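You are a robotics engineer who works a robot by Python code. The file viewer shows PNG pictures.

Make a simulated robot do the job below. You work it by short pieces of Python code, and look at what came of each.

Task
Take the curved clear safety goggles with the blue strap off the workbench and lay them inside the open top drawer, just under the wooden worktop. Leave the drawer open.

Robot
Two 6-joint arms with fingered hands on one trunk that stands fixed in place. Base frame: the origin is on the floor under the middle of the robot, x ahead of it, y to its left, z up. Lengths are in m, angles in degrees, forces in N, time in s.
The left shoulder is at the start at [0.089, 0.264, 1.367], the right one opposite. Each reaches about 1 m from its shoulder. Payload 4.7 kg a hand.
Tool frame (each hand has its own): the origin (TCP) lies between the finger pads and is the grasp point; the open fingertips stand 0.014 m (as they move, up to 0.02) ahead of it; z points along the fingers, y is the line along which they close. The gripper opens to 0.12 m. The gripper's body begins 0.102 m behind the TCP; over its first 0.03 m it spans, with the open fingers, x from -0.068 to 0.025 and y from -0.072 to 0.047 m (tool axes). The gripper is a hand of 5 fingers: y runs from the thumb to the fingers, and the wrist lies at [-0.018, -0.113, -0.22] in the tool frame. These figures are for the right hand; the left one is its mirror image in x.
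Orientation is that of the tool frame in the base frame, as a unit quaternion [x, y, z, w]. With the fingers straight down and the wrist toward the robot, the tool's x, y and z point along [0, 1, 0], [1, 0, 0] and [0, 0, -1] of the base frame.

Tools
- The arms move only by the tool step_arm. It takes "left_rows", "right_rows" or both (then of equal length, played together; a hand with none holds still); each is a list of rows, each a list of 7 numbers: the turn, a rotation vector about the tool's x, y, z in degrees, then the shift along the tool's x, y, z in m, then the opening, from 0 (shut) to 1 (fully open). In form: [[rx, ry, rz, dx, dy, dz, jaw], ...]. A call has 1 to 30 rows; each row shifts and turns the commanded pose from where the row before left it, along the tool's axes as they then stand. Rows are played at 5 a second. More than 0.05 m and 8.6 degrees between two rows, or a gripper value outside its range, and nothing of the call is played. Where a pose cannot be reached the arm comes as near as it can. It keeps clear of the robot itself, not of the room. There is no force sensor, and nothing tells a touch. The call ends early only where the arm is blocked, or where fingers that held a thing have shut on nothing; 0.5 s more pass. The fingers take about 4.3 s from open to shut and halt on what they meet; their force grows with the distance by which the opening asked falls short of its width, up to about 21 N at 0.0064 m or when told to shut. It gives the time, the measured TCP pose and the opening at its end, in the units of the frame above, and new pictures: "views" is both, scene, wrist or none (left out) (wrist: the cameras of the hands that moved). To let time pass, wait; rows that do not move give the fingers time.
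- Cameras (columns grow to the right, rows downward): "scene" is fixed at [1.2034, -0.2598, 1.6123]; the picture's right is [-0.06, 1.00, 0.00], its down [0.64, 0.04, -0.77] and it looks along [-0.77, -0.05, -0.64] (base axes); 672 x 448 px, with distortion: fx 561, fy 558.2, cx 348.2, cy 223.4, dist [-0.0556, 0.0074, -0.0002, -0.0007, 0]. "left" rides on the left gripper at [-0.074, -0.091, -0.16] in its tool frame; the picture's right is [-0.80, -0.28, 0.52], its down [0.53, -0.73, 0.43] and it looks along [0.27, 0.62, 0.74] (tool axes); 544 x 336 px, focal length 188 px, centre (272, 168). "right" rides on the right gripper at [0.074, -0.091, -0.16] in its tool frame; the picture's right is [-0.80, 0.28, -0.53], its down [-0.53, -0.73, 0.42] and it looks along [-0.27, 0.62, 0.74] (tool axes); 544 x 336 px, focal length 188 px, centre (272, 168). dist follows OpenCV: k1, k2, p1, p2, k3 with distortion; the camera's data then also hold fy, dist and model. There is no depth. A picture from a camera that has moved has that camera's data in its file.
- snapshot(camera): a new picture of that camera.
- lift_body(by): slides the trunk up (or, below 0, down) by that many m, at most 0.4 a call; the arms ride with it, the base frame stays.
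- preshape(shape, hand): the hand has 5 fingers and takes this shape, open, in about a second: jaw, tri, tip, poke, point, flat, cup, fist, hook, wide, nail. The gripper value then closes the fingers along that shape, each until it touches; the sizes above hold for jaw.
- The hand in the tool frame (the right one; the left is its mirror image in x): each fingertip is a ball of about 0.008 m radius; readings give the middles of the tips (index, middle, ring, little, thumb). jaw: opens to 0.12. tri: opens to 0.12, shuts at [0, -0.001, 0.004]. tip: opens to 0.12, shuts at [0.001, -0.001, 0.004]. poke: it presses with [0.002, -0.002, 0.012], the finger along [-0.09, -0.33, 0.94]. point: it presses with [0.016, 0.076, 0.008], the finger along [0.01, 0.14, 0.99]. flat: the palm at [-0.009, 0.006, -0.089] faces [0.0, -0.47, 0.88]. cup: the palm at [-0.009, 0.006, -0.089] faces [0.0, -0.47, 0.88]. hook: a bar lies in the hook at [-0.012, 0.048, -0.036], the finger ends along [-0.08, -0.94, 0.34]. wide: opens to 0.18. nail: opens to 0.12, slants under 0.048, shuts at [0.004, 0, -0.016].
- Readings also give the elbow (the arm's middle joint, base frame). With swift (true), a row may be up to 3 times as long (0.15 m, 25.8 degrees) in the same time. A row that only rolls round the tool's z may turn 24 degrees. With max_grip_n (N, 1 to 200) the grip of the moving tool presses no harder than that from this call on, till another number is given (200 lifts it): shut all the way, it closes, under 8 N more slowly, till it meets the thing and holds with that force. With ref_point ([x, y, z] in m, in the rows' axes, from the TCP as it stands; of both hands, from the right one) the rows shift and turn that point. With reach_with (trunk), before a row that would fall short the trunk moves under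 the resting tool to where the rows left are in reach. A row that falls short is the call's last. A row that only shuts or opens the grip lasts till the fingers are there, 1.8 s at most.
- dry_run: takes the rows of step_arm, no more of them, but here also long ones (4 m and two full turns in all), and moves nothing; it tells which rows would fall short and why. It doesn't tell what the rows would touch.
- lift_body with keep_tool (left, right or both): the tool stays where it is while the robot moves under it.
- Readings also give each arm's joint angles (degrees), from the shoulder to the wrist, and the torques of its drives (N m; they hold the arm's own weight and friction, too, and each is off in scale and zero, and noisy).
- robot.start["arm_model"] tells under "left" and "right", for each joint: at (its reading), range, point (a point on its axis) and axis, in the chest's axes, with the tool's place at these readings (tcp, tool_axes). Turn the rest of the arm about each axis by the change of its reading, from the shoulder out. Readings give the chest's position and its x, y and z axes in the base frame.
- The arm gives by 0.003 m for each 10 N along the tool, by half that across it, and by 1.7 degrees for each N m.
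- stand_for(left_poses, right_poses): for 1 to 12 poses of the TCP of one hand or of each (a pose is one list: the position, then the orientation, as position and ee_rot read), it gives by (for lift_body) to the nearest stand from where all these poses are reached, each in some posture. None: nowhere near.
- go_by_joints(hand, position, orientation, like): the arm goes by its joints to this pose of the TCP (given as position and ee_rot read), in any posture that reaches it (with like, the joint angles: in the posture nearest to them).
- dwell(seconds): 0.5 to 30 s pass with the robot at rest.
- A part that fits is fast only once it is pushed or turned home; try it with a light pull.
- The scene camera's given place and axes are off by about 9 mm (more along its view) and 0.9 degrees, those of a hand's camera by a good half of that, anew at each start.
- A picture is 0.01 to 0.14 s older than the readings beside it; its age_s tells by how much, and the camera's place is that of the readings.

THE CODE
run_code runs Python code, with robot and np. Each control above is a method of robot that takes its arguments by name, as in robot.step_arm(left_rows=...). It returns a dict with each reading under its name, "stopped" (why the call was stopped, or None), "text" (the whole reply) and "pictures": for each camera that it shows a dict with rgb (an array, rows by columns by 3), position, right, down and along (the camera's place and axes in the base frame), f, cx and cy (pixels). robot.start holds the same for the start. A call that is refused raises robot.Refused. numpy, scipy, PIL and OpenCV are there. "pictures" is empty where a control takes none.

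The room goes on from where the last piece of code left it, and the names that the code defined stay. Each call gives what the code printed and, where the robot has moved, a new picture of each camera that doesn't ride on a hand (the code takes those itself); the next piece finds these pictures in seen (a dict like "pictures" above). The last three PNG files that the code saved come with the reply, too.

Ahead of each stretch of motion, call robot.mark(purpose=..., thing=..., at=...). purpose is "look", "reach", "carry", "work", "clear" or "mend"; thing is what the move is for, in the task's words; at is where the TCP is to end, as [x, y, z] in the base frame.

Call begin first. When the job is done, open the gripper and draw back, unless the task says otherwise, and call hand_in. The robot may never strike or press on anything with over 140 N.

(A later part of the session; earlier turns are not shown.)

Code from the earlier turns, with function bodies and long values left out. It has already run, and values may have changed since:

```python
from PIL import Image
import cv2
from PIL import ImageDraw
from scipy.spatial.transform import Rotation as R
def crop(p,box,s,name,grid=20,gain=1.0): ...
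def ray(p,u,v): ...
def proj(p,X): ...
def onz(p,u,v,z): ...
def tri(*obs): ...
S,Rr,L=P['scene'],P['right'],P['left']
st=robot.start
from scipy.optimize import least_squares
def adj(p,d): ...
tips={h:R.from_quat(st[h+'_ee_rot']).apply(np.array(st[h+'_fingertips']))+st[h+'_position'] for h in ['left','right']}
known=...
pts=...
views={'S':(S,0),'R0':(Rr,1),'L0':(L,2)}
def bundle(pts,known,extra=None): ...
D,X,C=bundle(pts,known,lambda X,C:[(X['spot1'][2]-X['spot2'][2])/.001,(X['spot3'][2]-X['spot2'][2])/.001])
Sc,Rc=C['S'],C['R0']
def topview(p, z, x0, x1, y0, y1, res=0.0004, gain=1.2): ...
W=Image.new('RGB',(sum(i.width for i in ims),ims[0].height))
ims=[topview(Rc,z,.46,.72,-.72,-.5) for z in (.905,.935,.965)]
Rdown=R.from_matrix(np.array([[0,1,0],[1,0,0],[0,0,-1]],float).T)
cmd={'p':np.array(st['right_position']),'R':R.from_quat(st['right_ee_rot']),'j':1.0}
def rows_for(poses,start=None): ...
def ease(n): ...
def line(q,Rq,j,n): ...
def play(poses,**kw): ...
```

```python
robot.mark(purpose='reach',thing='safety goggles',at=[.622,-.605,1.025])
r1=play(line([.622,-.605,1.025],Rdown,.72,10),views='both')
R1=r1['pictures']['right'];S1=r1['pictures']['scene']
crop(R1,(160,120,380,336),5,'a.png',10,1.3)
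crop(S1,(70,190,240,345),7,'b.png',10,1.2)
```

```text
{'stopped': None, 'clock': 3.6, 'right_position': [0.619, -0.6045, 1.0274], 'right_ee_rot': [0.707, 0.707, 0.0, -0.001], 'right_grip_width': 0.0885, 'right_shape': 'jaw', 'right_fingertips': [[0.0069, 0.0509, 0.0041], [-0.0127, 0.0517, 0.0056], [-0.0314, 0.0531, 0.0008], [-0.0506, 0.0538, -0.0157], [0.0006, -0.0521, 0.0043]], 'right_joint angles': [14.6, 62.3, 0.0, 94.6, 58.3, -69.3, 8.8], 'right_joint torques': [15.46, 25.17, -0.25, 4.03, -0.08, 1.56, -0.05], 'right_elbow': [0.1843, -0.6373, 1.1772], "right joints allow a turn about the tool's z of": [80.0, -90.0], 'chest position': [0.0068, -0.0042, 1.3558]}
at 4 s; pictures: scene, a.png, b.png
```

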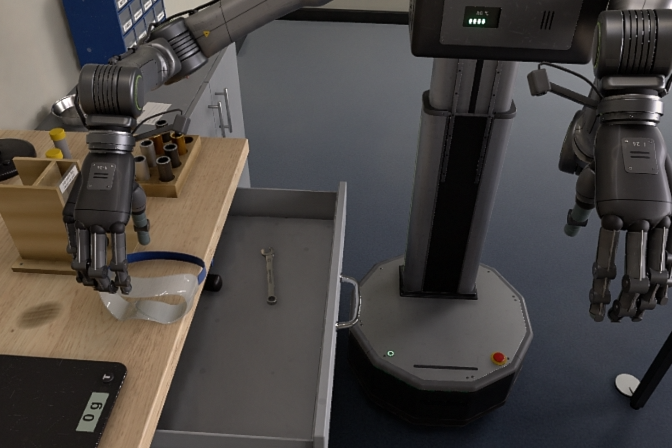

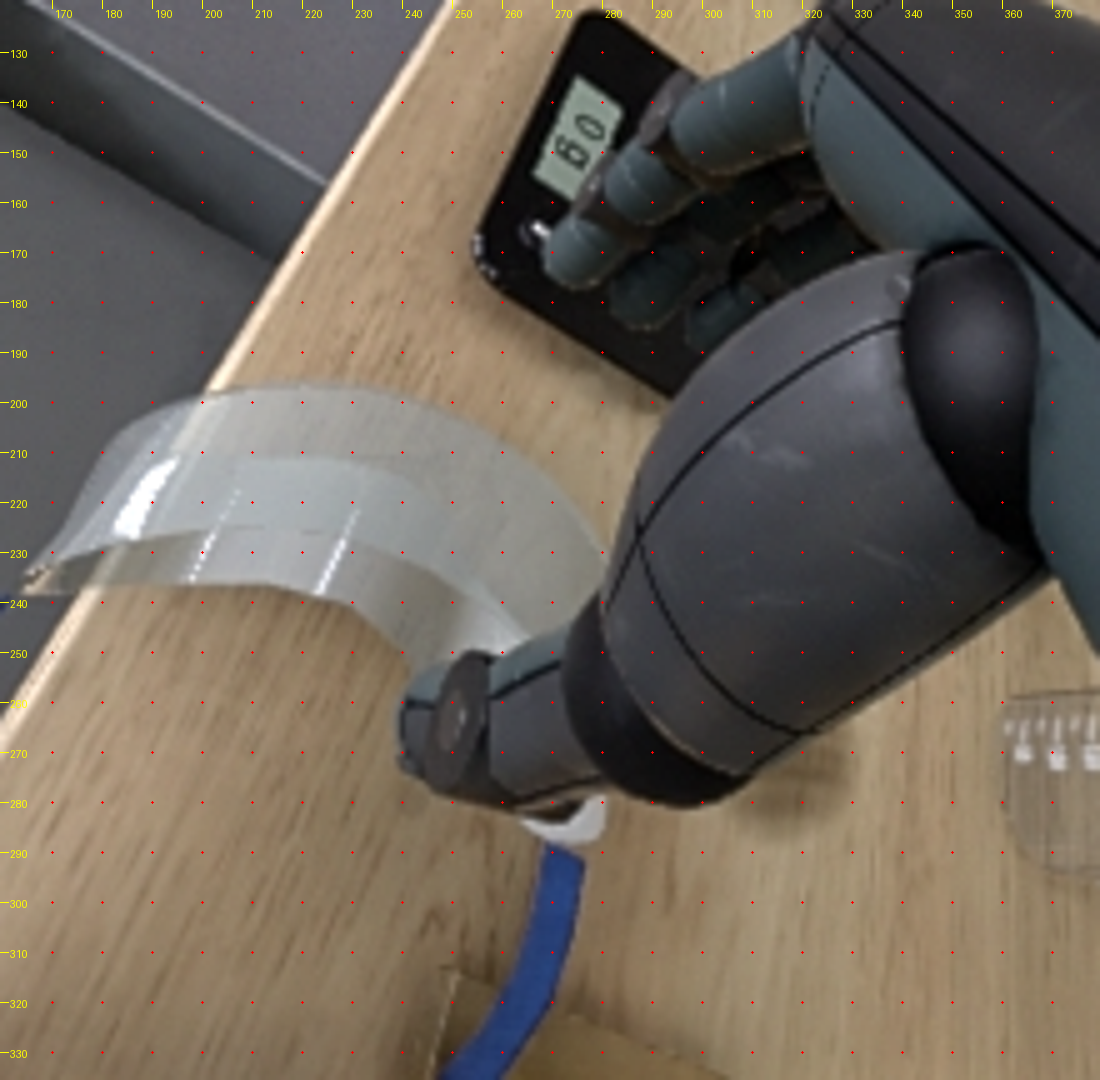

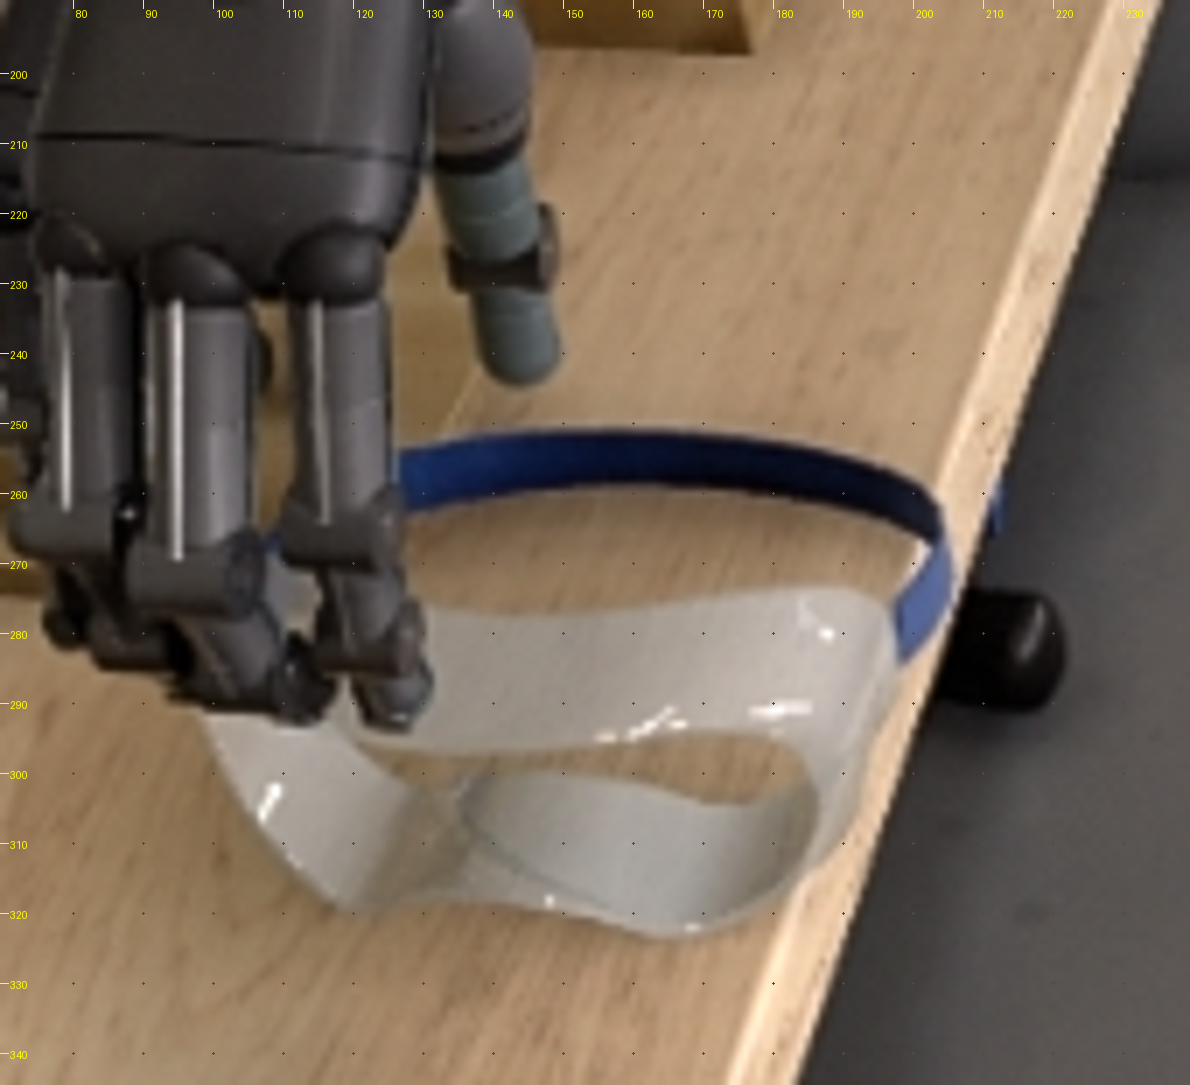

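```python
views['R1']=(R1,1)
t1=R.from_quat(r1['right_ee_rot']).apply(np.array(r1['right_fingertips']))+r1['right_position']
known2=known+[('S',t1[4],143.8,239,1),('S',t1[0],126,287.5,1),('R1',t1[0],274.8,171,2),('R1',t1[1],288,179,2)]
pts2=dict(pts);pts2.pop('btn');pts2['disp']=pts['disp']+[('R1',275.3,147)]
pts2['bc']=[('S',121.5,273),('R1',249,313)]
D,X,C=bundle(pts2,known2,lambda X,C:[(X['spot1'][2]-X['spot2'][2])/.001,(X['spot3'][2]-X['spot2'][2])/.001])
Sc,R1c=C['S'],C['R1']
zs=(.96,.97,.98)
W=Image.new('RGB',(550*3,1000))
for k,z in enumerate(zs):
    W.paste(topview(Sc,z,.52,.72,-.72,-.5),(k*550,0));W.paste(topview(R1c,z,.52,.72,-.72,-.5),(k*550,500))
W.save('a.png')
crop(R1,(0,0,544,336),2,'b.png',0,1.3)
```

```text
[[-0.32  1.17 -0.22]
 [-0.07  0.16 -0.43]
 [-0.11 -0.09  0.11]] [[-0.001   0.0022  0.001 ]
 [ 0.0028 -0.0003  0.0005]
 [-0.0003  0.001   0.0005]]
ring [ 0.4356 -0.4427  0.7544] [[0.0, -0.0], [0.0, 0.0]]
fork [ 0.2934 -0.474   0.7507] [[0.1, -0.0], [0.1, 0.0]]
fi [ 0.7878 -0.3198  0.8546] [[-0.1, -0.1], [0.2, 0.0], [-0.2, 0.1]]
fo [ 0.788  -0.3046  0.8561] [[0.4, 0.0], [0.4, 0.2], [0.2, -0.1]]
side [ 0.7803 -0.3232  0.8298] [[-0.4, 0.1], [-0.7, -0.3]]
disp [ 0.8089 -0.6198  0.9203] [[-0.2, -0.0], [0.1, -0.1], [-0.4, -0.0]]
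screw [ 0.4144 -0.694   0.9132] [[-0.1, -0.1], [-0.2, -0.0]]
spot1 [ 0.2707 -0.3909  0.7472] [[-0.4, -0.2], [-0.2, -0.2]]
spot2 [ 0.6084 -0.4149  0.7474] [[0.2, 0.1], [0.2, 0.2]]
spot3 [ 0.6132 -0.5429  0.7474] [[0.1, 0.1], [0.2, 0.1]]
bc [ 0.5361 -0.6782  0.9125] [[0.8, 0.3], [0.6, 0.1]]
[[-0.0, -0.1], [-0.2, -0.7], [-0.1, -0.8], [0.5, 0.5], [0.1, 0.4], [0.4, 0.0], [-0.2, -0.1], [-0.4, 0.3], [0.5, -0.6], [-0.1, 0.2], [-0.3, 1.1], [0.4, 0.8], [-0.9, -0.1], [-0.2, -0.8], [-1.3, -0.3]]
at 4 s; pictures: a.png, b.png
```

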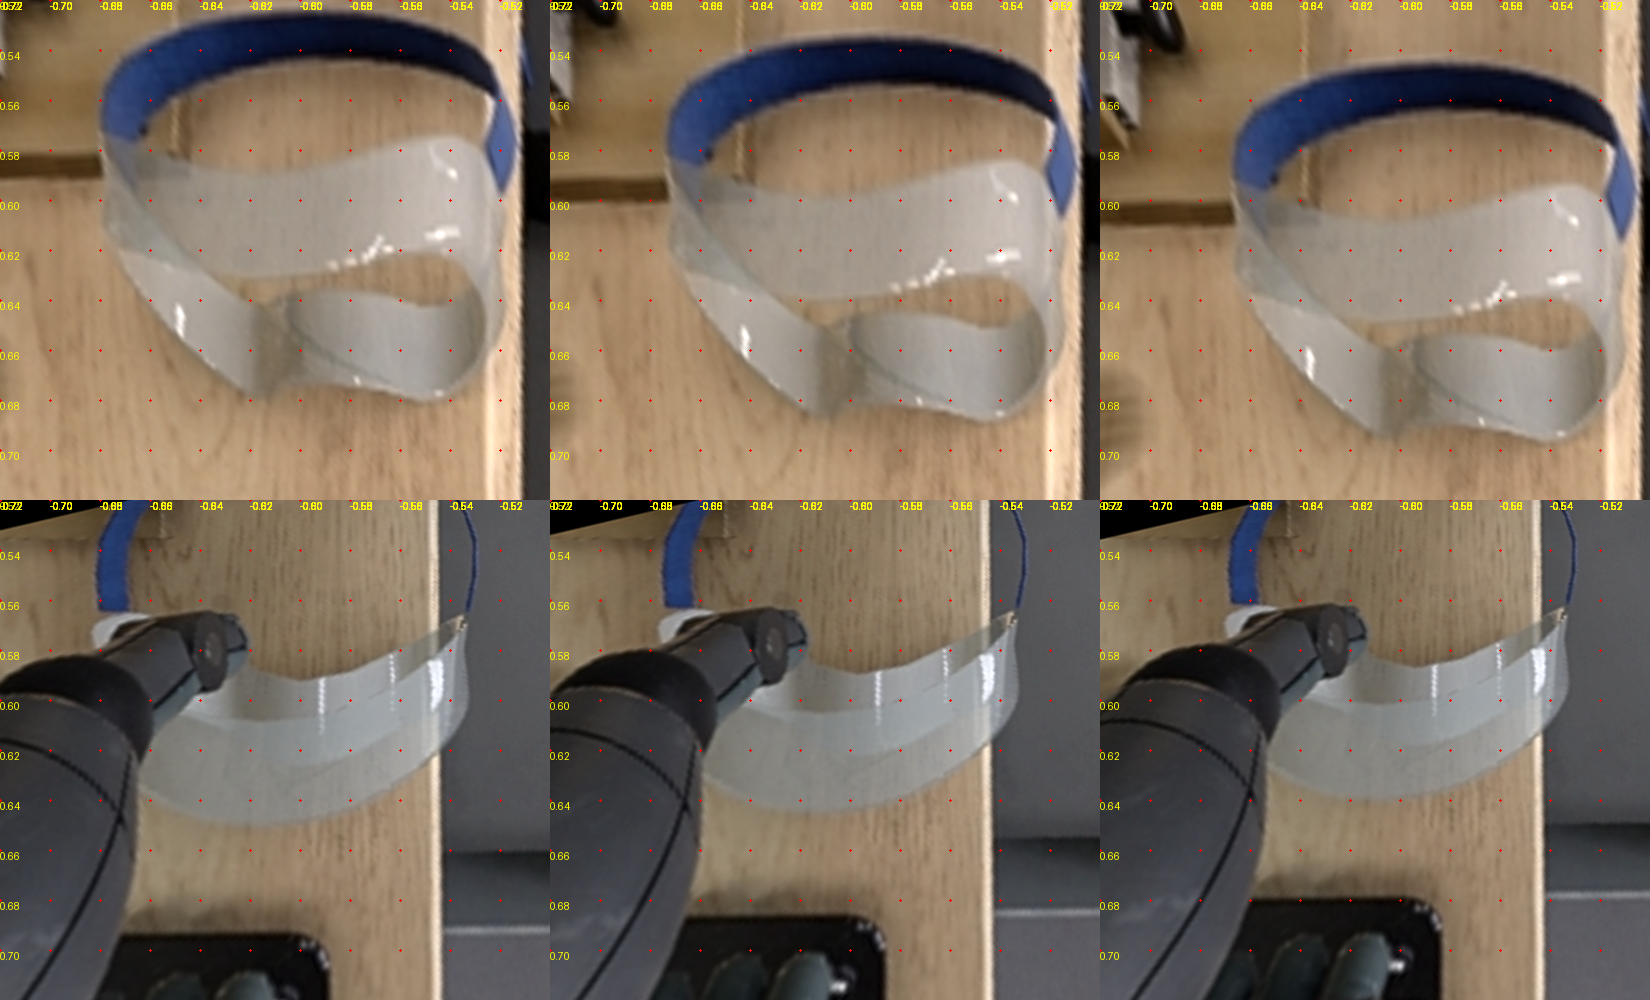

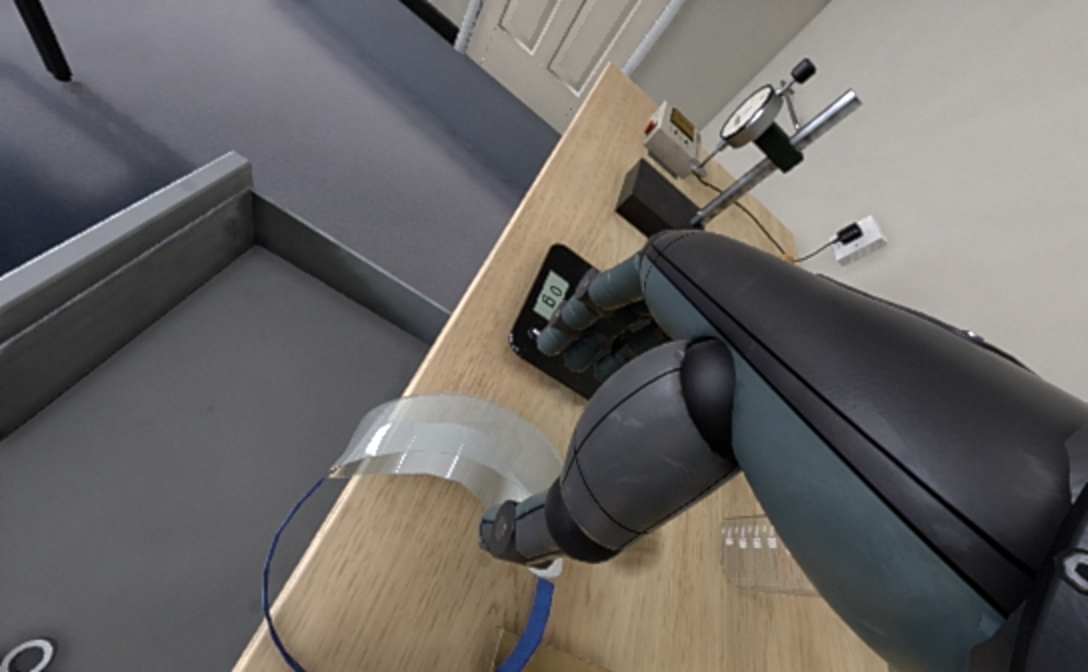

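```python
robot.mark(purpose='reach',thing='safety goggles',at=[.623,-.608,.967])
g=np.array([.625,-.608,.965])
poses=line(g,Rdown,.55,5)+[(g,Rdown,0.0),(g,Rdown,0.0)]
r2=play(poses,views='both',max_grip_n=10)
R2=r2['pictures']['right'];S2=r2['pictures']['scene']
crop(R2,(100,100,380,336),4,'a.png',20,1.3)
crop(S2,(70,190,240,345),7,'b.png',10,1.2)
print(r2['text'])
```

```text
{'stopped': None, 'clock': 7.1, 'right_position': [0.6226, -0.6089, 0.9678], 'right_ee_rot': [0.707, 0.707, 0.0, -0.001], 'right_grip_width': 0.0346, 'right_shape': 'jaw', 'right_fingertips': [[0.0064, 0.0252, 0.0044], [-0.0137, 0.0247, 0.0053], [-0.0324, 0.0202, -0.0002], [-0.0513, 0.021, -0.0149], [0.0009, -0.0279, 0.0027]], 'right_joint angles': [13.1, 56.7, 0.0, 90.1, 54.6, -65.5, 4.2], 'right_joint torques': [15.21, 24.31, -0.8, 5.55, -0.04, 1.66, 0.0], 'right_elbow': [0.1785, -0.6197, 1.1412], "right joints allow a turn about the tool's z of": [90.0, -110.0], 'chest position': [0.007, -0.0041, 1.3558]}
clock: 7.1
left_position: [0.7346, -0.0028, 1.1679]
left_ee_rot: [0.707, 0.707, 0.0, -0.002]
left_grip_width: 0.1195
left_shape: jaw
left_fingertips: [[-0.0071, 0.0687, 0.004], [0.013, 0.0671, 0.0053], [0.0323, 0.068, -0.0006], [0.0511, 0.067, -0.022], [-0.0011, -0.0687, 0.0034]]
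left_joint angles: [58.3, -12.6, 0.0, 90.3, -15.3, -109.6, 15.4]
left_joint torques: [20.96, 0.14, -0.92, 7.31, -0.43, 1.19, 0.1]
left_elbow: [0.4225, 0.1098, 1.1433]
right_position: [0.6226, -0.6089, 0.9678]
right_ee_rot: [0.707, 0.707, 0.0, -0.001]
right_grip_width: 0.0346
right_shape: jaw
right_fingertips: [[0.0064, 0.0252, 0.0044], [-0.0137, 0.0247, 0.0053], [-0.0324, 0.0202, -0.0002], [-0.0513, 0.021, -0.0149], [0.0009, -0.0279, 0.0027]]
right_joint angles: [13.1, 56.7, 0.0, 90.1, 54.6, -65.5, 4.2]
right_joint torques: [15.21, 24.31, -0.8, 5.55, -0.04, 1.66, 0.0]
right_elbow: [0.1785, -0.6197, 1.1412]
right joints allow a turn about the tool's z of: [90.0, -110.0]
trunk travel left (down, up): [-0.834, 0.106]
chest position: [0.007, -0.0041, 1.3558]
chest axes: [[1.0, 0.0, -0.0042], [0.0, 1.0, 0.0028], [0.0042, -0.0028, 1.0]]
at 7 s; pictures: scene, a.png, b.png
```

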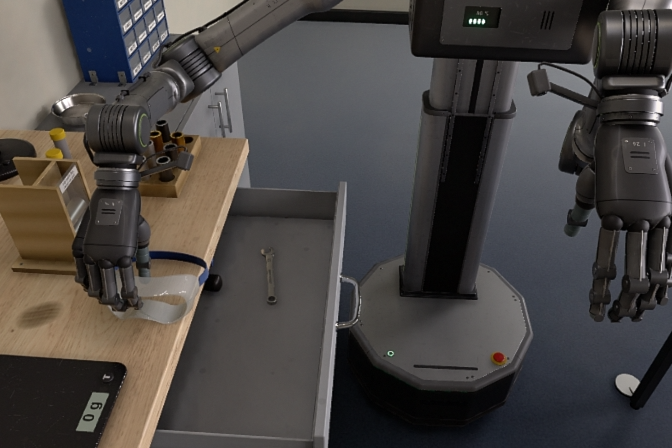

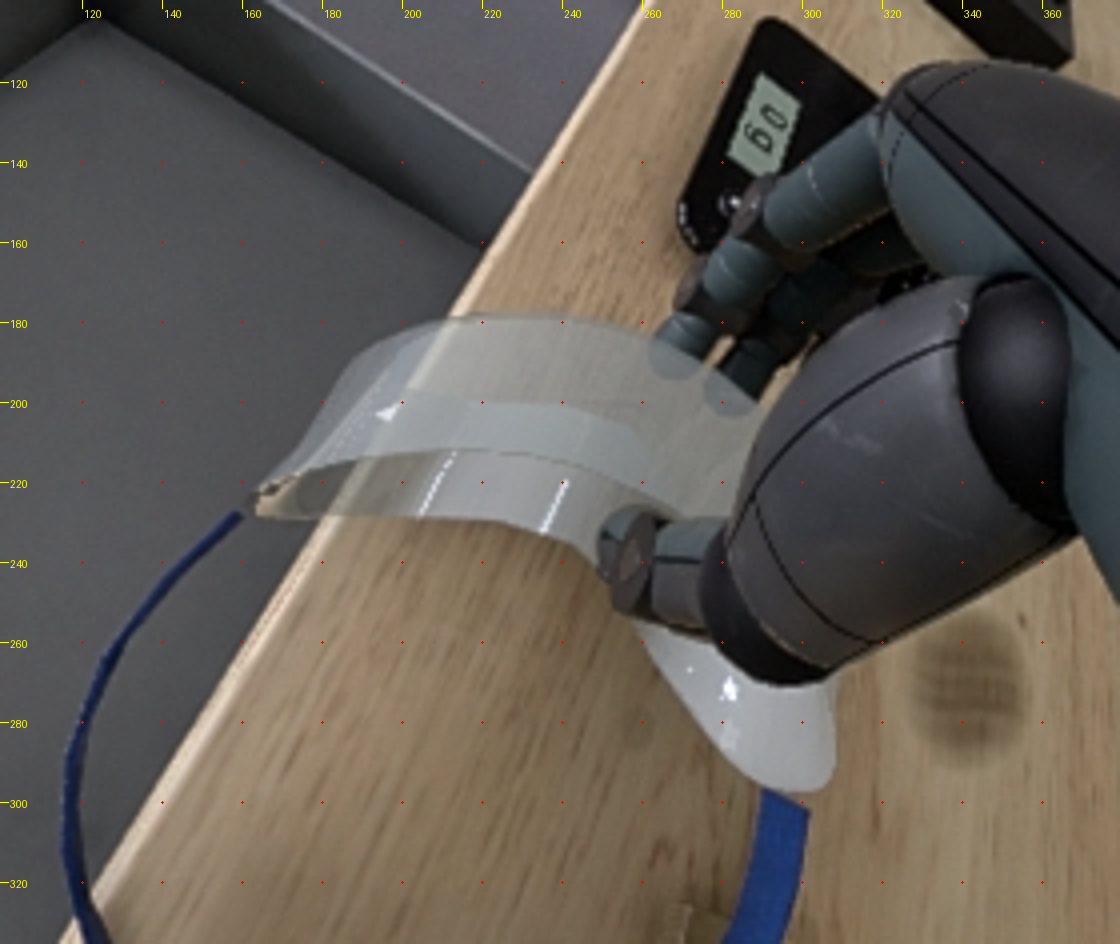

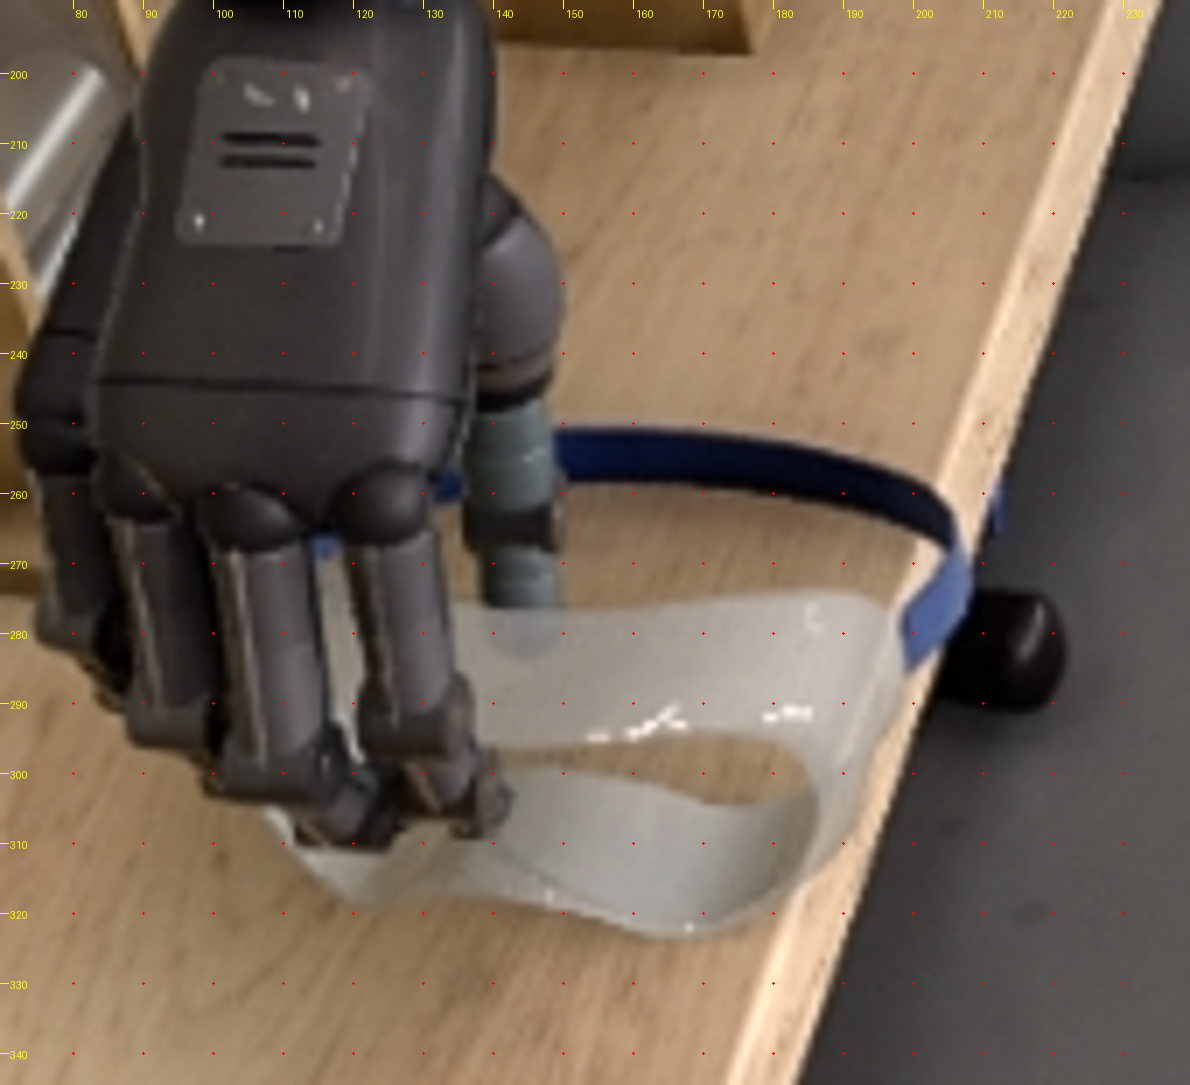

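```python
def bez(ctrl,n,j0=None,j1=None):
    ctrl=np.array(ctrl,float);t=np.linspace(0,1,400)[:,None]
    B=(1-t)**3*ctrl[0]+3*(1-t)**2*t*ctrl[1]+3*(1-t)*t*t*ctrl[2]+t**3*ctrl[3]
    s=np.r_[0,np.cumsum(np.linalg.norm(np.diff(B,axis=0),axis=1))];s/=s[-1]
    return [(np.array([np.interp(e,s,B[:,k]) for k in range(3)]),Rdown,cmd['j']) for e in ease(n)]
robot.mark(purpose='carry',thing='safety goggles',at=[.655,-.44,.985])
r3=play(bez([g,g+[0,0,.085],[.657,-.44,1.06],[.657,-.44,.983]],13),views='both')
R3=r3['pictures']['right'];S3=r3['pictures']['scene']
crop(R3,(0,0,544,336),2,'a.png',0,1.3)
crop(S3,(150,170,370,448),4,'b.png',20,1.3)
crop(R3,(100,100,380,336),4,'c.png',20,1.3)
```

```text
{'stopped': None, 'clock': 10.2, 'right_position': [0.6544, -0.4378, 0.9861], 'right_ee_rot': [0.707, 0.707, 0.0, -0.001], 'right_grip_width': 0.0342, 'right_shape': 'jaw', 'right_fingertips': [[0.0064, 0.0252, 0.0044], [-0.0139, 0.0237, 0.0049], [-0.0324, 0.0202, -0.0002], [-0.0513, 0.021, -0.0149], [0.0009, -0.0279, 0.0027]], 'right_joint angles': [21.1, 38.5, 0.0, 104.9, 34.0, -85.5, 15.0], 'right_joint torques': [18.7, 16.91, -0.8, 6.34, -0.33, 1.78, -0.01], 'right_elbow': [0.2522, -0.519, 1.0607], "right joints allow a turn about the tool's z of": [60.0, -100.0], 'chest position': [0.0068, -0.0028, 1.3577]}
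at 10 s; pictures: scene, a.png, b.png, c.png
```

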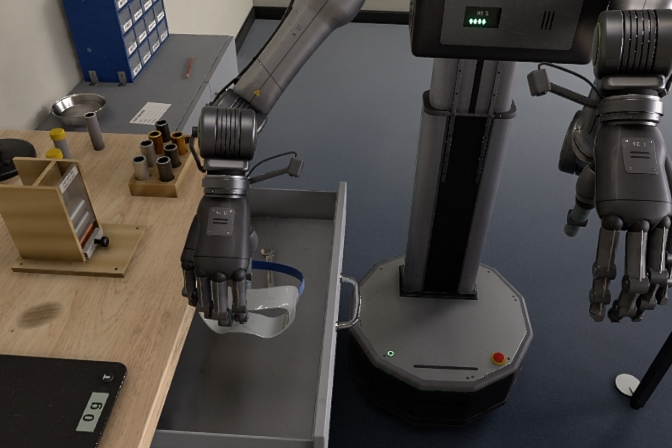

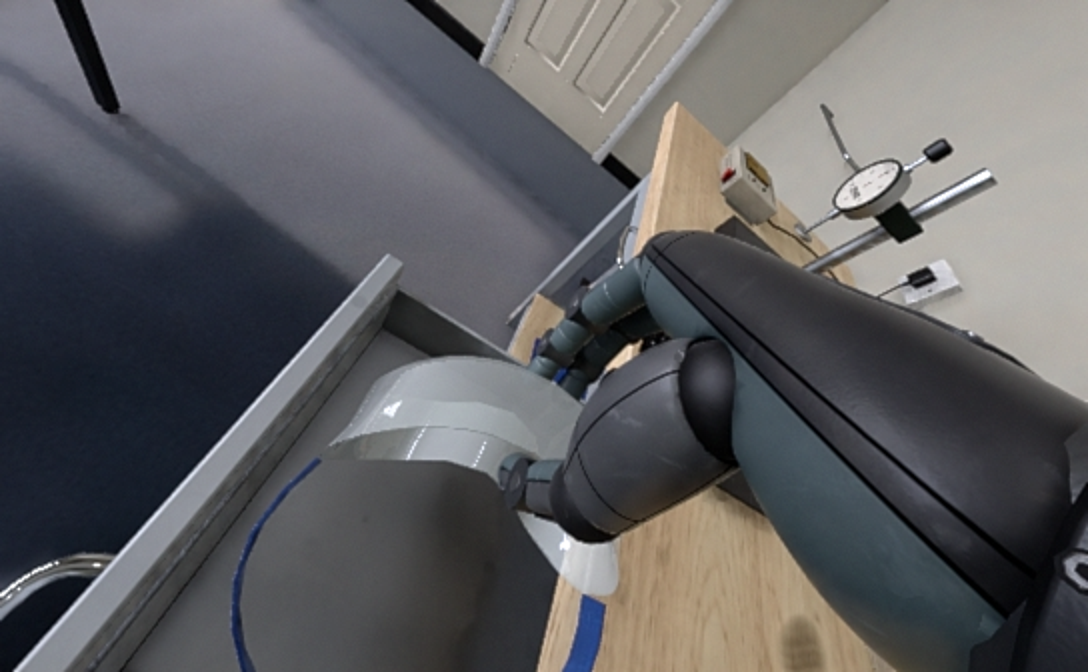

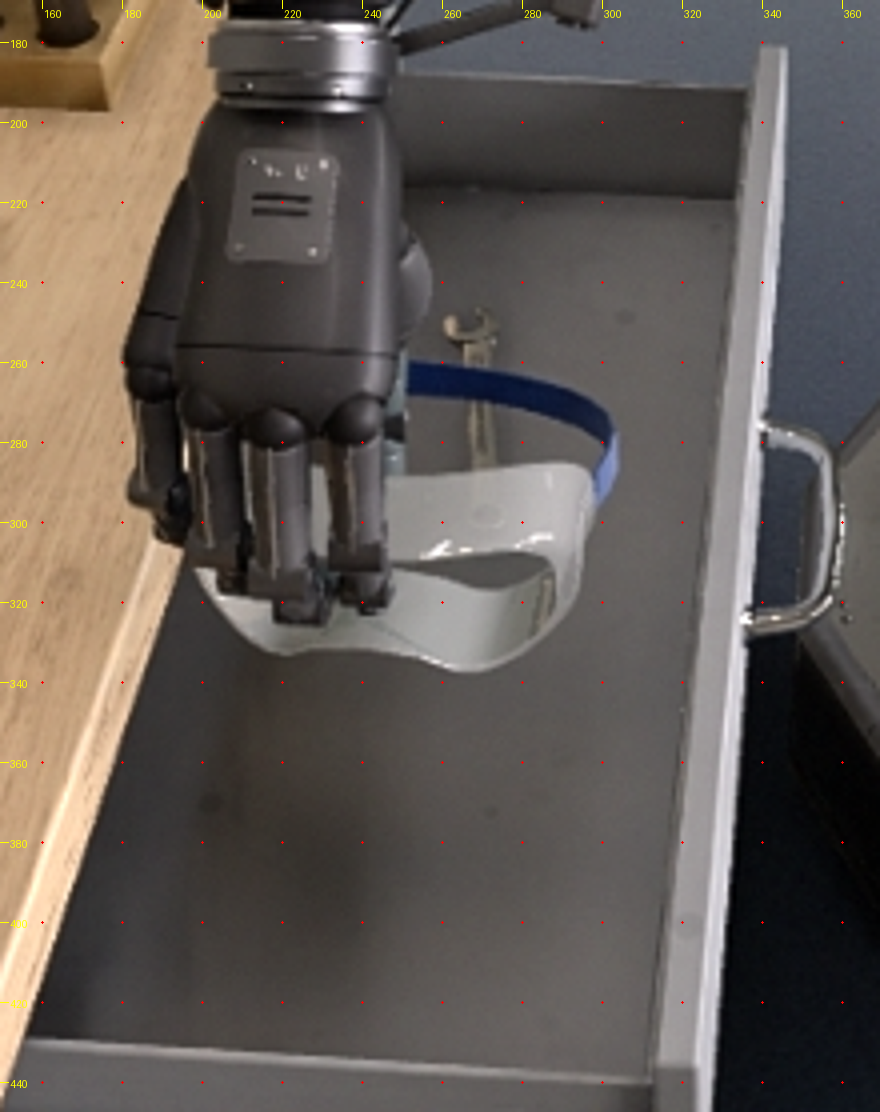

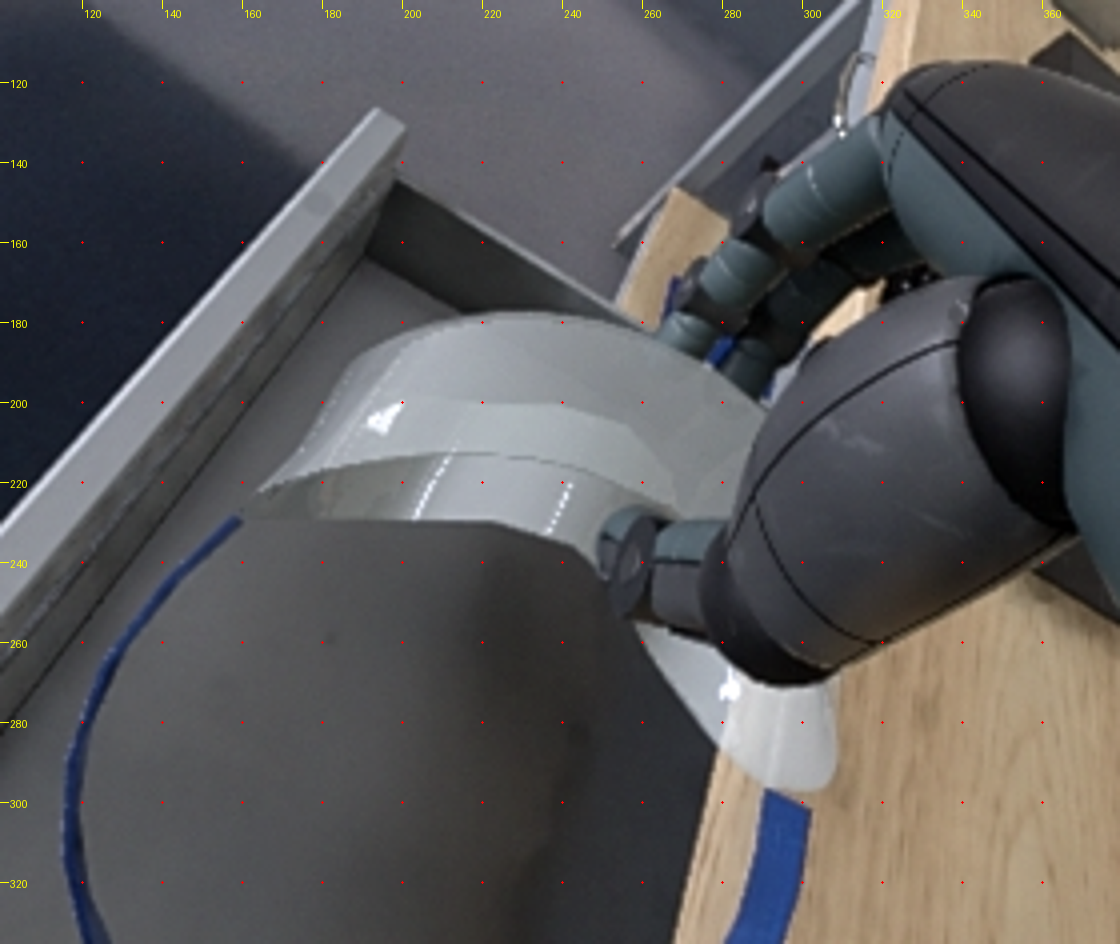

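```python
views['R2']=(R2,1);views['R3']=(R3,1)
pts3=dict(pts2)
pts3['spot2']=pts2['spot2']+[('R1',105.5,204.3),('R3',181.7,259.3)]
pts3['spot3']=pts2['spot3']+[('R3',243.5,282.5)]
pts3['fo']=pts2['fo']+[('R3',193.3,126.3),('R1',116,75)]
pts3['fi']=pts2['fi']+[('R3',201,131),('R1',125.3,80.3)]
pts3['floorc']=[('R0',205.8,100),('R1',127.5,122),('R3',190.8,163.3)]
pts3['disp']=pts2['disp']+[('R2',290.3,130.3)]
D,X,C=bundle(pts3,known2,lambda X,C:[(X['spot1'][2]-X['spot2'][2])/.001,(X['spot3'][2]-X['spot2'][2])/.001,(X['floorc'][2]-X['spot2'][2])/.001])
# worktop height by plane sweep on the wood grain
def samp(p,z,x0,x1,y0,y1):
    Y,Xg=np.meshgrid(np.arange(y0,y1,.0007),np.arange(x0,x1,.0007));G=np.stack([Xg,Y,np.full_like(Y,z)],-1).reshape(-1,3)
    uv=proj(p,G).reshape(*Y.shape,2).astype(np.float32)
    a=cv2.remap(p['rgb'].mean(2).astype(np.float32),uv[...,0],uv[...,1],cv2.INTER_CUBIC)
    a=cv2.GaussianBlur(a,(0,0),1.2)-cv2.GaussianBlur(a,(0,0),7);return (a-a.mean())/a.std()
for a,b,box in [('R1','R2',(.53,.585,-.66,-.565)),('R0','S',(.40,.46,-.585,-.56)),('R1','S',(.67,.71,-.62,-.56)),('R2','S',(.57,.66,-.83,-.75))]:
    zs=np.arange(.885,.92,.001);sc=[(samp(C[a],z,*box)*samp(C[b],z,*box)).mean() for z in zs];print(a,b,zs[np.argmax(sc)].round(3),max(sc))
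print('stain',tri((C['S'],40,314.5),(C['R2'],341,272)))
M=st['arm_model']['right']
def fk(q):
    T=np.eye(4);out=[]
    for i in range(7):
        pt=np.array(M['point'][i]);out.append(T[:3,:3]@pt+T[:3,3])
        Ri=R.from_rotvec(np.array(M['axis'][i])*np.radians(q[i]-M['at'][i])).as_matrix();A=np.eye(4);A[:3,:3]=Ri;A[:3,3]=pt-Ri@pt;T=T@A
    Cx=np.array(r3['chest axes']).T;c=np.array(r3['chest position'])
    return Cx@(T[:3,:3]@M['tcp']+T[:3,3])+c,Cx@T[:3,:3]@np.array(M['tool_axes']).T,np.array(out)@Cx.T+c
q=np.array(r3['right_joint angles']);print(fk(q)[0])
for z in (.985,.9,.812):
    q=least_squares(lambda q:np.r_[fk(q)[0]-[.655,-.44,z],(R.from_matrix(fk(q)[1])*Rdown.inv()).as_rotvec(),q[2]],q).x
    print(z,q.round(0),fk(q)[2][3:].round(3).tolist())
```

```text
[[-0.4   1.44 -0.19]
 [-0.09  0.26 -0.09]
 [-0.04 -0.1   0.  ]] [[-0.0052  0.0009 -0.0003]
 [ 0.0021 -0.0005 -0.0007]
 [-0.0004  0.0002  0.0005]]
ring [ 0.4361 -0.4414  0.7544] [[0.1, -0.0], [0.1, 0.1]]
fork [ 0.2934 -0.4721  0.7501] [[0.3, -0.0], [0.2, 0.1]]
fi [ 0.7896 -0.3205  0.8566] [[-0.2, -0.1], [0.4, -0.1], [-0.3, -0.1], [-0.2, 0.1], [-0.2, 0.2]]
fo [ 0.7891 -0.3053  0.8572] [[0.3, -0.0], [0.3, 0.4], [0.2, 0.2], [-0.3, -0.3], [0.4, -0.2]]
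side [ 0.7817 -0.3236  0.8313] [[-0.4, 0.1], [-0.7, -0.3]]
disp [ 0.8094 -0.6203  0.9215] [[-0.2, -0.1], [-0.0, -0.5], [-0.0, -0.2], [-0.3, 0.4]]
screw [ 0.4133 -0.6938  0.9123] [[-0.2, -0.2], [-0.2, -0.1]]
spot1 [ 0.2712 -0.3887  0.7474] [[-0.2, -0.3], [-0.1, -0.2]]
spot2 [ 0.6093 -0.4153  0.7476] [[-0.1, 0.1], [0.5, 0.5], [-0.6, -0.2], [0.1, -0.1]]
spot3 [ 0.6139 -0.5426  0.7477] [[0.0, 0.2], [0.2, 0.0], [-0.2, 0.1]]
bc [ 0.5353 -0.6776  0.9115] [[1.1, 0.4], [0.8, 0.2]]
floorc [ 0.7804 -0.3294  0.7476] [[0.0, -0.0], [0.6, -0.5], [-0.7, 0.5]]
[[-0.1, -0.1], [-0.3, -0.7], [-0.2, -0.8], [0.4, 0.5], [-0.2, 0.3], [0.7, -0.2], [-0.1, -0.3], [-0.5, 0.4], [0.6, -0.5], [0.0, 0.2], [-0.3, 1.0], [0.5, 0.8], [-0.5, 0.1], [0.0, -0.7], [-1.1, -0.3]]
R1 R2 0.907 0.52325654
R0 S 0.899 0.8257044
R1 S 0.901 0.8777136
R2 S 0.894 0.17329979
stain (array([ 0.6284, -0.7884,  0.9014]), [0.001, 0.001])
[ 0.65101248 -0.4358992   0.9905224 ]
0.985 [ 21.  38.   0. 103.  34. -84.  14.] [[0.254, -0.519, 1.062], [0.358, -0.512, 1.094], [0.542, -0.458, 1.205], [0.575, -0.458, 1.161]]
0.9 [ 17.  33.  -0.  96.  29. -75.   9.] [[0.229, -0.489, 1.026], [0.338, -0.49, 1.039], [0.542, -0.458, 1.12], [0.575, -0.458, 1.076]]
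0.812 [ 15.  28.   0.  86.  26. -63.   3.] [[0.215, -0.457, 1.001], [0.324, -0.467, 0.992], [0.542, -0.458, 1.032], [0.575, -0.458, 0.988]]
at 10 s; pictures: none, as the robot has not moved
```

```python
robot.mark(purpose='carry',thing='safety goggles',at=[.655,-.44,.813])
r4=play(line([.657,-.441,.810],Rdown,0.0,11),views='both')
R4=r4['pictures']['right'];S4=r4['pictures']['scene']
crop(S4,(160,270,350,448),6,'b.png',20,1.5)
crop(R4,(100,100,380,336),4,'c.png',20,1.5)
```

```text
{'stopped': None, 'clock': 12.8, 'right_position': [0.6544, -0.4398, 0.8144], 'right_ee_rot': [0.707, 0.707, 0.0, -0.002], 'right_grip_width': 0.0342, 'right_shape': 'jaw', 'right_fingertips': [[0.0064, 0.0252, 0.0044], [-0.0139, 0.0237, 0.0049], [-0.0324, 0.0202, -0.0002], [-0.0513, 0.021, -0.0149], [0.0009, -0.0279, 0.0027]], 'right_joint angles': [14.3, 27.9, 0.0, 87.6, 26.1, -64.5, 3.3], 'right_joint torques': [16.8, 13.58, -0.81, 8.66, -0.09, 1.63, -0.04], 'right_elbow': [0.2098, -0.4588, 1.0006], "right joints allow a turn about the tool's z of": [160.0, -110.0], 'chest position': [0.0065, -0.0025, 1.3577]}
at 13 s; pictures: scene, b.png, c.png
```

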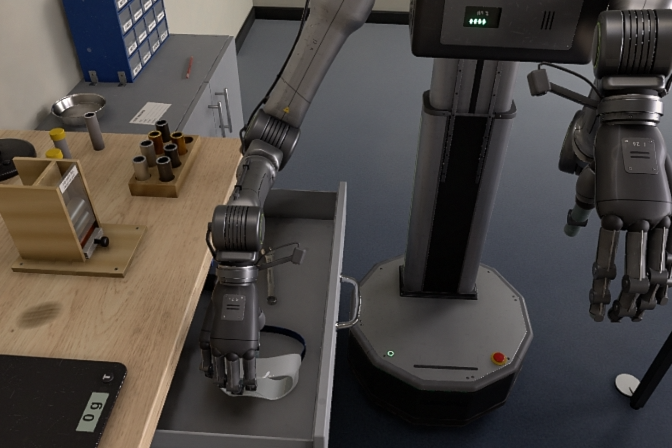

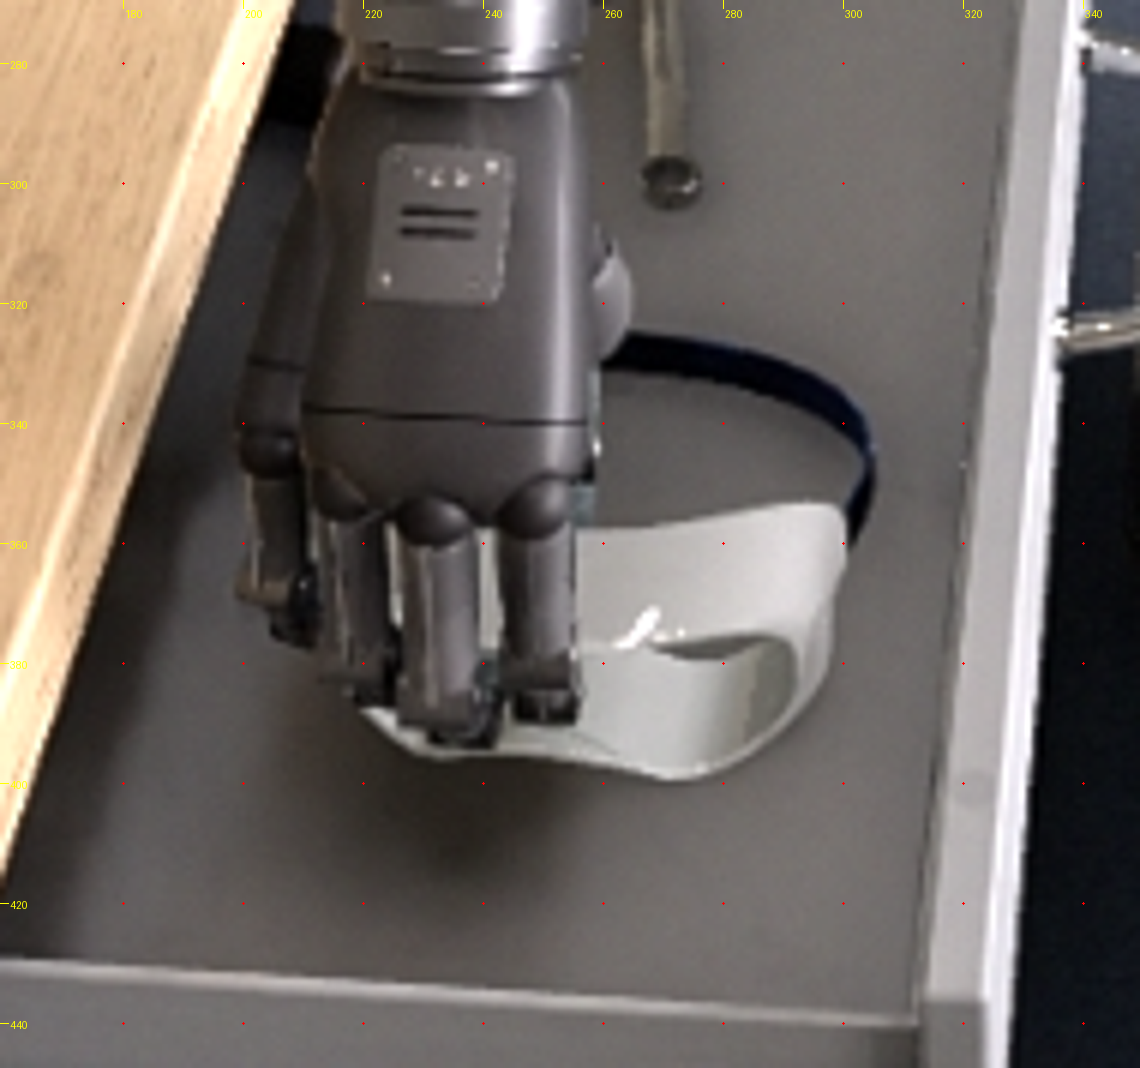

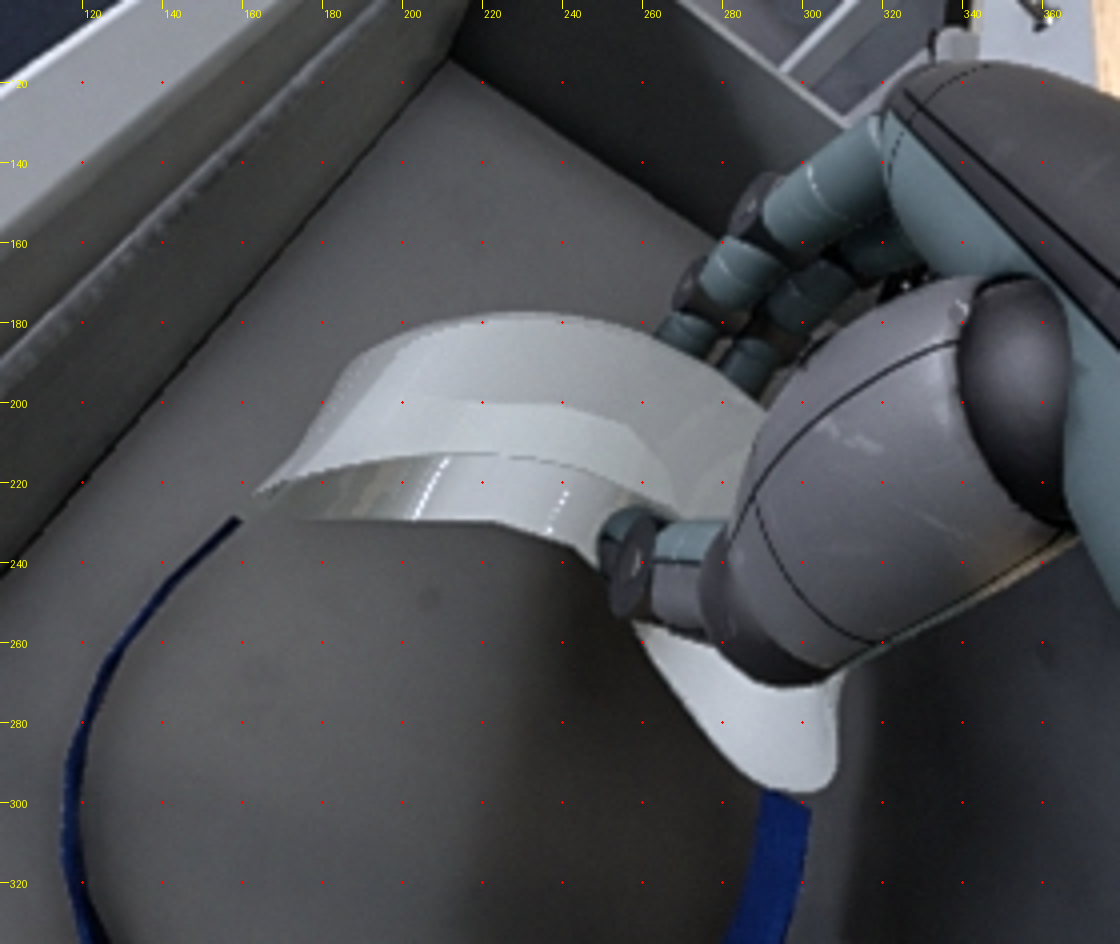

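```python
views['R4']=(R4,1)
pts4=dict(pts3)
pts4['spot2']=pts3['spot2']+[('R4',207,249.3)]
pts4['spot3']=pts3['spot3']+[('R4',361.5,263.5)]
pts4['floorc']=pts3['floorc']+[('R4',212,114.3)]
pts4['stain']=[('S',40,314.5),('R2',341,272)]
D,X,C=bundle(pts4,known2,lambda X,C:[(X['spot1'][2]-X['spot2'][2])/.001,(X['spot3'][2]-X['spot2'][2])/.001,(X['floorc'][2]-X['spot2'][2])/.001])
for a,b,box in [('R1','R2',(.53,.585,-.66,-.565)),('R0','S',(.40,.46,-.585,-.56)),('R1','S',(.67,.71,-.62,-.56))]:
    zs=np.arange(.885,.92,.001);sc=[(samp(C[a],z,*box)*samp(C[b],z,*box)).mean() for z in zs];print(a,b,zs[np.argmax(sc)].round(3),max(sc))
```

```text
[[-0.45  1.41 -0.16]
 [ 0.07  0.27  0.  ]
 [-0.01 -0.11 -0.03]] [[-0.0048  0.0003 -0.0003]
 [ 0.002   0.0001  0.0001]
 [-0.0004 -0.0001  0.0005]]
ring [ 0.437  -0.4413  0.7551] [[0.2, -0.0], [0.2, 0.1]]
fork [ 0.2948 -0.4719  0.751 ] [[0.4, -0.0], [0.3, 0.1]]
fi [ 0.7901 -0.3206  0.8572] [[-0.2, -0.1], [0.4, 0.0], [-0.3, -0.1], [-0.1, -0.0], [-0.3, 0.2]]
fo [ 0.7896 -0.3054  0.8578] [[0.3, -0.0], [0.3, 0.6], [0.2, 0.1], [-0.3, -0.4], [0.3, -0.1]]
side [ 0.7823 -0.3237  0.8322] [[-0.4, 0.1], [-0.7, -0.3]]
disp [ 0.8095 -0.6202  0.9218] [[-0.2, -0.1], [-0.0, -0.3], [0.0, -0.2], [-0.3, 0.3]]
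screw [ 0.4139 -0.6933  0.9124] [[-0.0, -0.0], [-0.0, -0.0]]
spot1 [ 0.2727 -0.3888  0.7486] [[-0.2, -0.4], [-0.1, -0.2]]
spot2 [ 0.6092 -0.4151  0.7489] [[0.0, -0.4], [0.4, 0.6], [-1.3, 0.2], [-0.0, 0.5], [0.6, -1.1]]
spot3 [ 0.6175 -0.5424  0.7501] [[-0.4, 1.0], [0.9, -0.9], [1.0, -1.3], [-62.5, 19.3]]
bc [ 0.5361 -0.6769  0.9123] [[1.4, 0.4], [1.0, 0.2]]
floorc [ 0.7803 -0.3294  0.7488] [[-0.0, 0.2], [0.3, -0.3], [-0.8, 0.7], [0.4, -0.4]]
stain [ 0.6286 -0.7883  0.9013] [[-0.3, -0.3], [-0.3, -0.1]]
[[-0.1, -0.1], [-0.2, -0.7], [-0.2, -0.8], [0.4, 0.6], [-0.2, 0.3], [0.6, -0.2], [-0.1, -0.3], [-0.6, 0.3], [0.6, -0.5], [0.1, 0.2], [-0.2, 1.0], [0.5, 0.9], [-0.4, 0.2], [0.0, -0.7], [-1.0, -0.3]]
R1 R2 0.907 0.5195837
R0 S 0.9 0.83030754
R1 S 0.902 0.88710237
at 13 s; pictures: none, as the robot has not moved
```

```python
robot.mark(purpose='clear',thing='safety goggles',at=[.62,-.44,1.06])
p0=cmd['p'].copy()
up=bez([p0,p0+[0,0,.12],p0+[0,0,.18],[.622,-.441,1.057]],10)
up=[(q,Rq,min(1.0,.6+.045*(k+1))) for k,(q,Rq,_) in enumerate(up)]
r5=play([(p0,Rdown,.6)]+up,views='both')
R5=r5['pictures']['right'];S5=r5['pictures']['scene']
crop(S5,(160,270,350,448),6,'b.png',0,1.5)
crop(R5,(0,0,544,336),2,'c.png',0,1.4)
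Image.fromarray(np.hstack([S['rgb'],S5['rgb'],np.clip(np.abs(S['rgb'].astype(int)-S5['rgb'])*3,0,255).astype(np.uint8)])).save('a.png')
```

```text
{'stopped': None, 'clock': 16.9, 'right_position': [0.6202, -0.4404, 1.0612], 'right_ee_rot': [0.707, 0.707, 0.0, 0.0], 'right_grip_width': 0.1149, 'right_shape': 'jaw', 'right_fingertips': [[0.0084, 0.0693, 0.004], [-0.0129, 0.0682, 0.0049], [-0.0324, 0.0693, 0.0003], [-0.0512, 0.0663, -0.0218], [0.0002, -0.0687, 0.0022]], 'right_joint angles': [22.3, 46.9, 0.0, 114.7, 41.9, -92.6, 23.5], 'right_joint torques': [17.16, 18.46, -0.53, 5.21, -0.47, 1.56, 0.03], 'right_elbow': [0.2461, -0.5673, 1.1064], "right joints allow a turn about the tool's z of": [30.0, -90.0], 'chest position': [0.0065, -0.0029, 1.3577]}
at 17 s; pictures: scene, b.png, c.png
```

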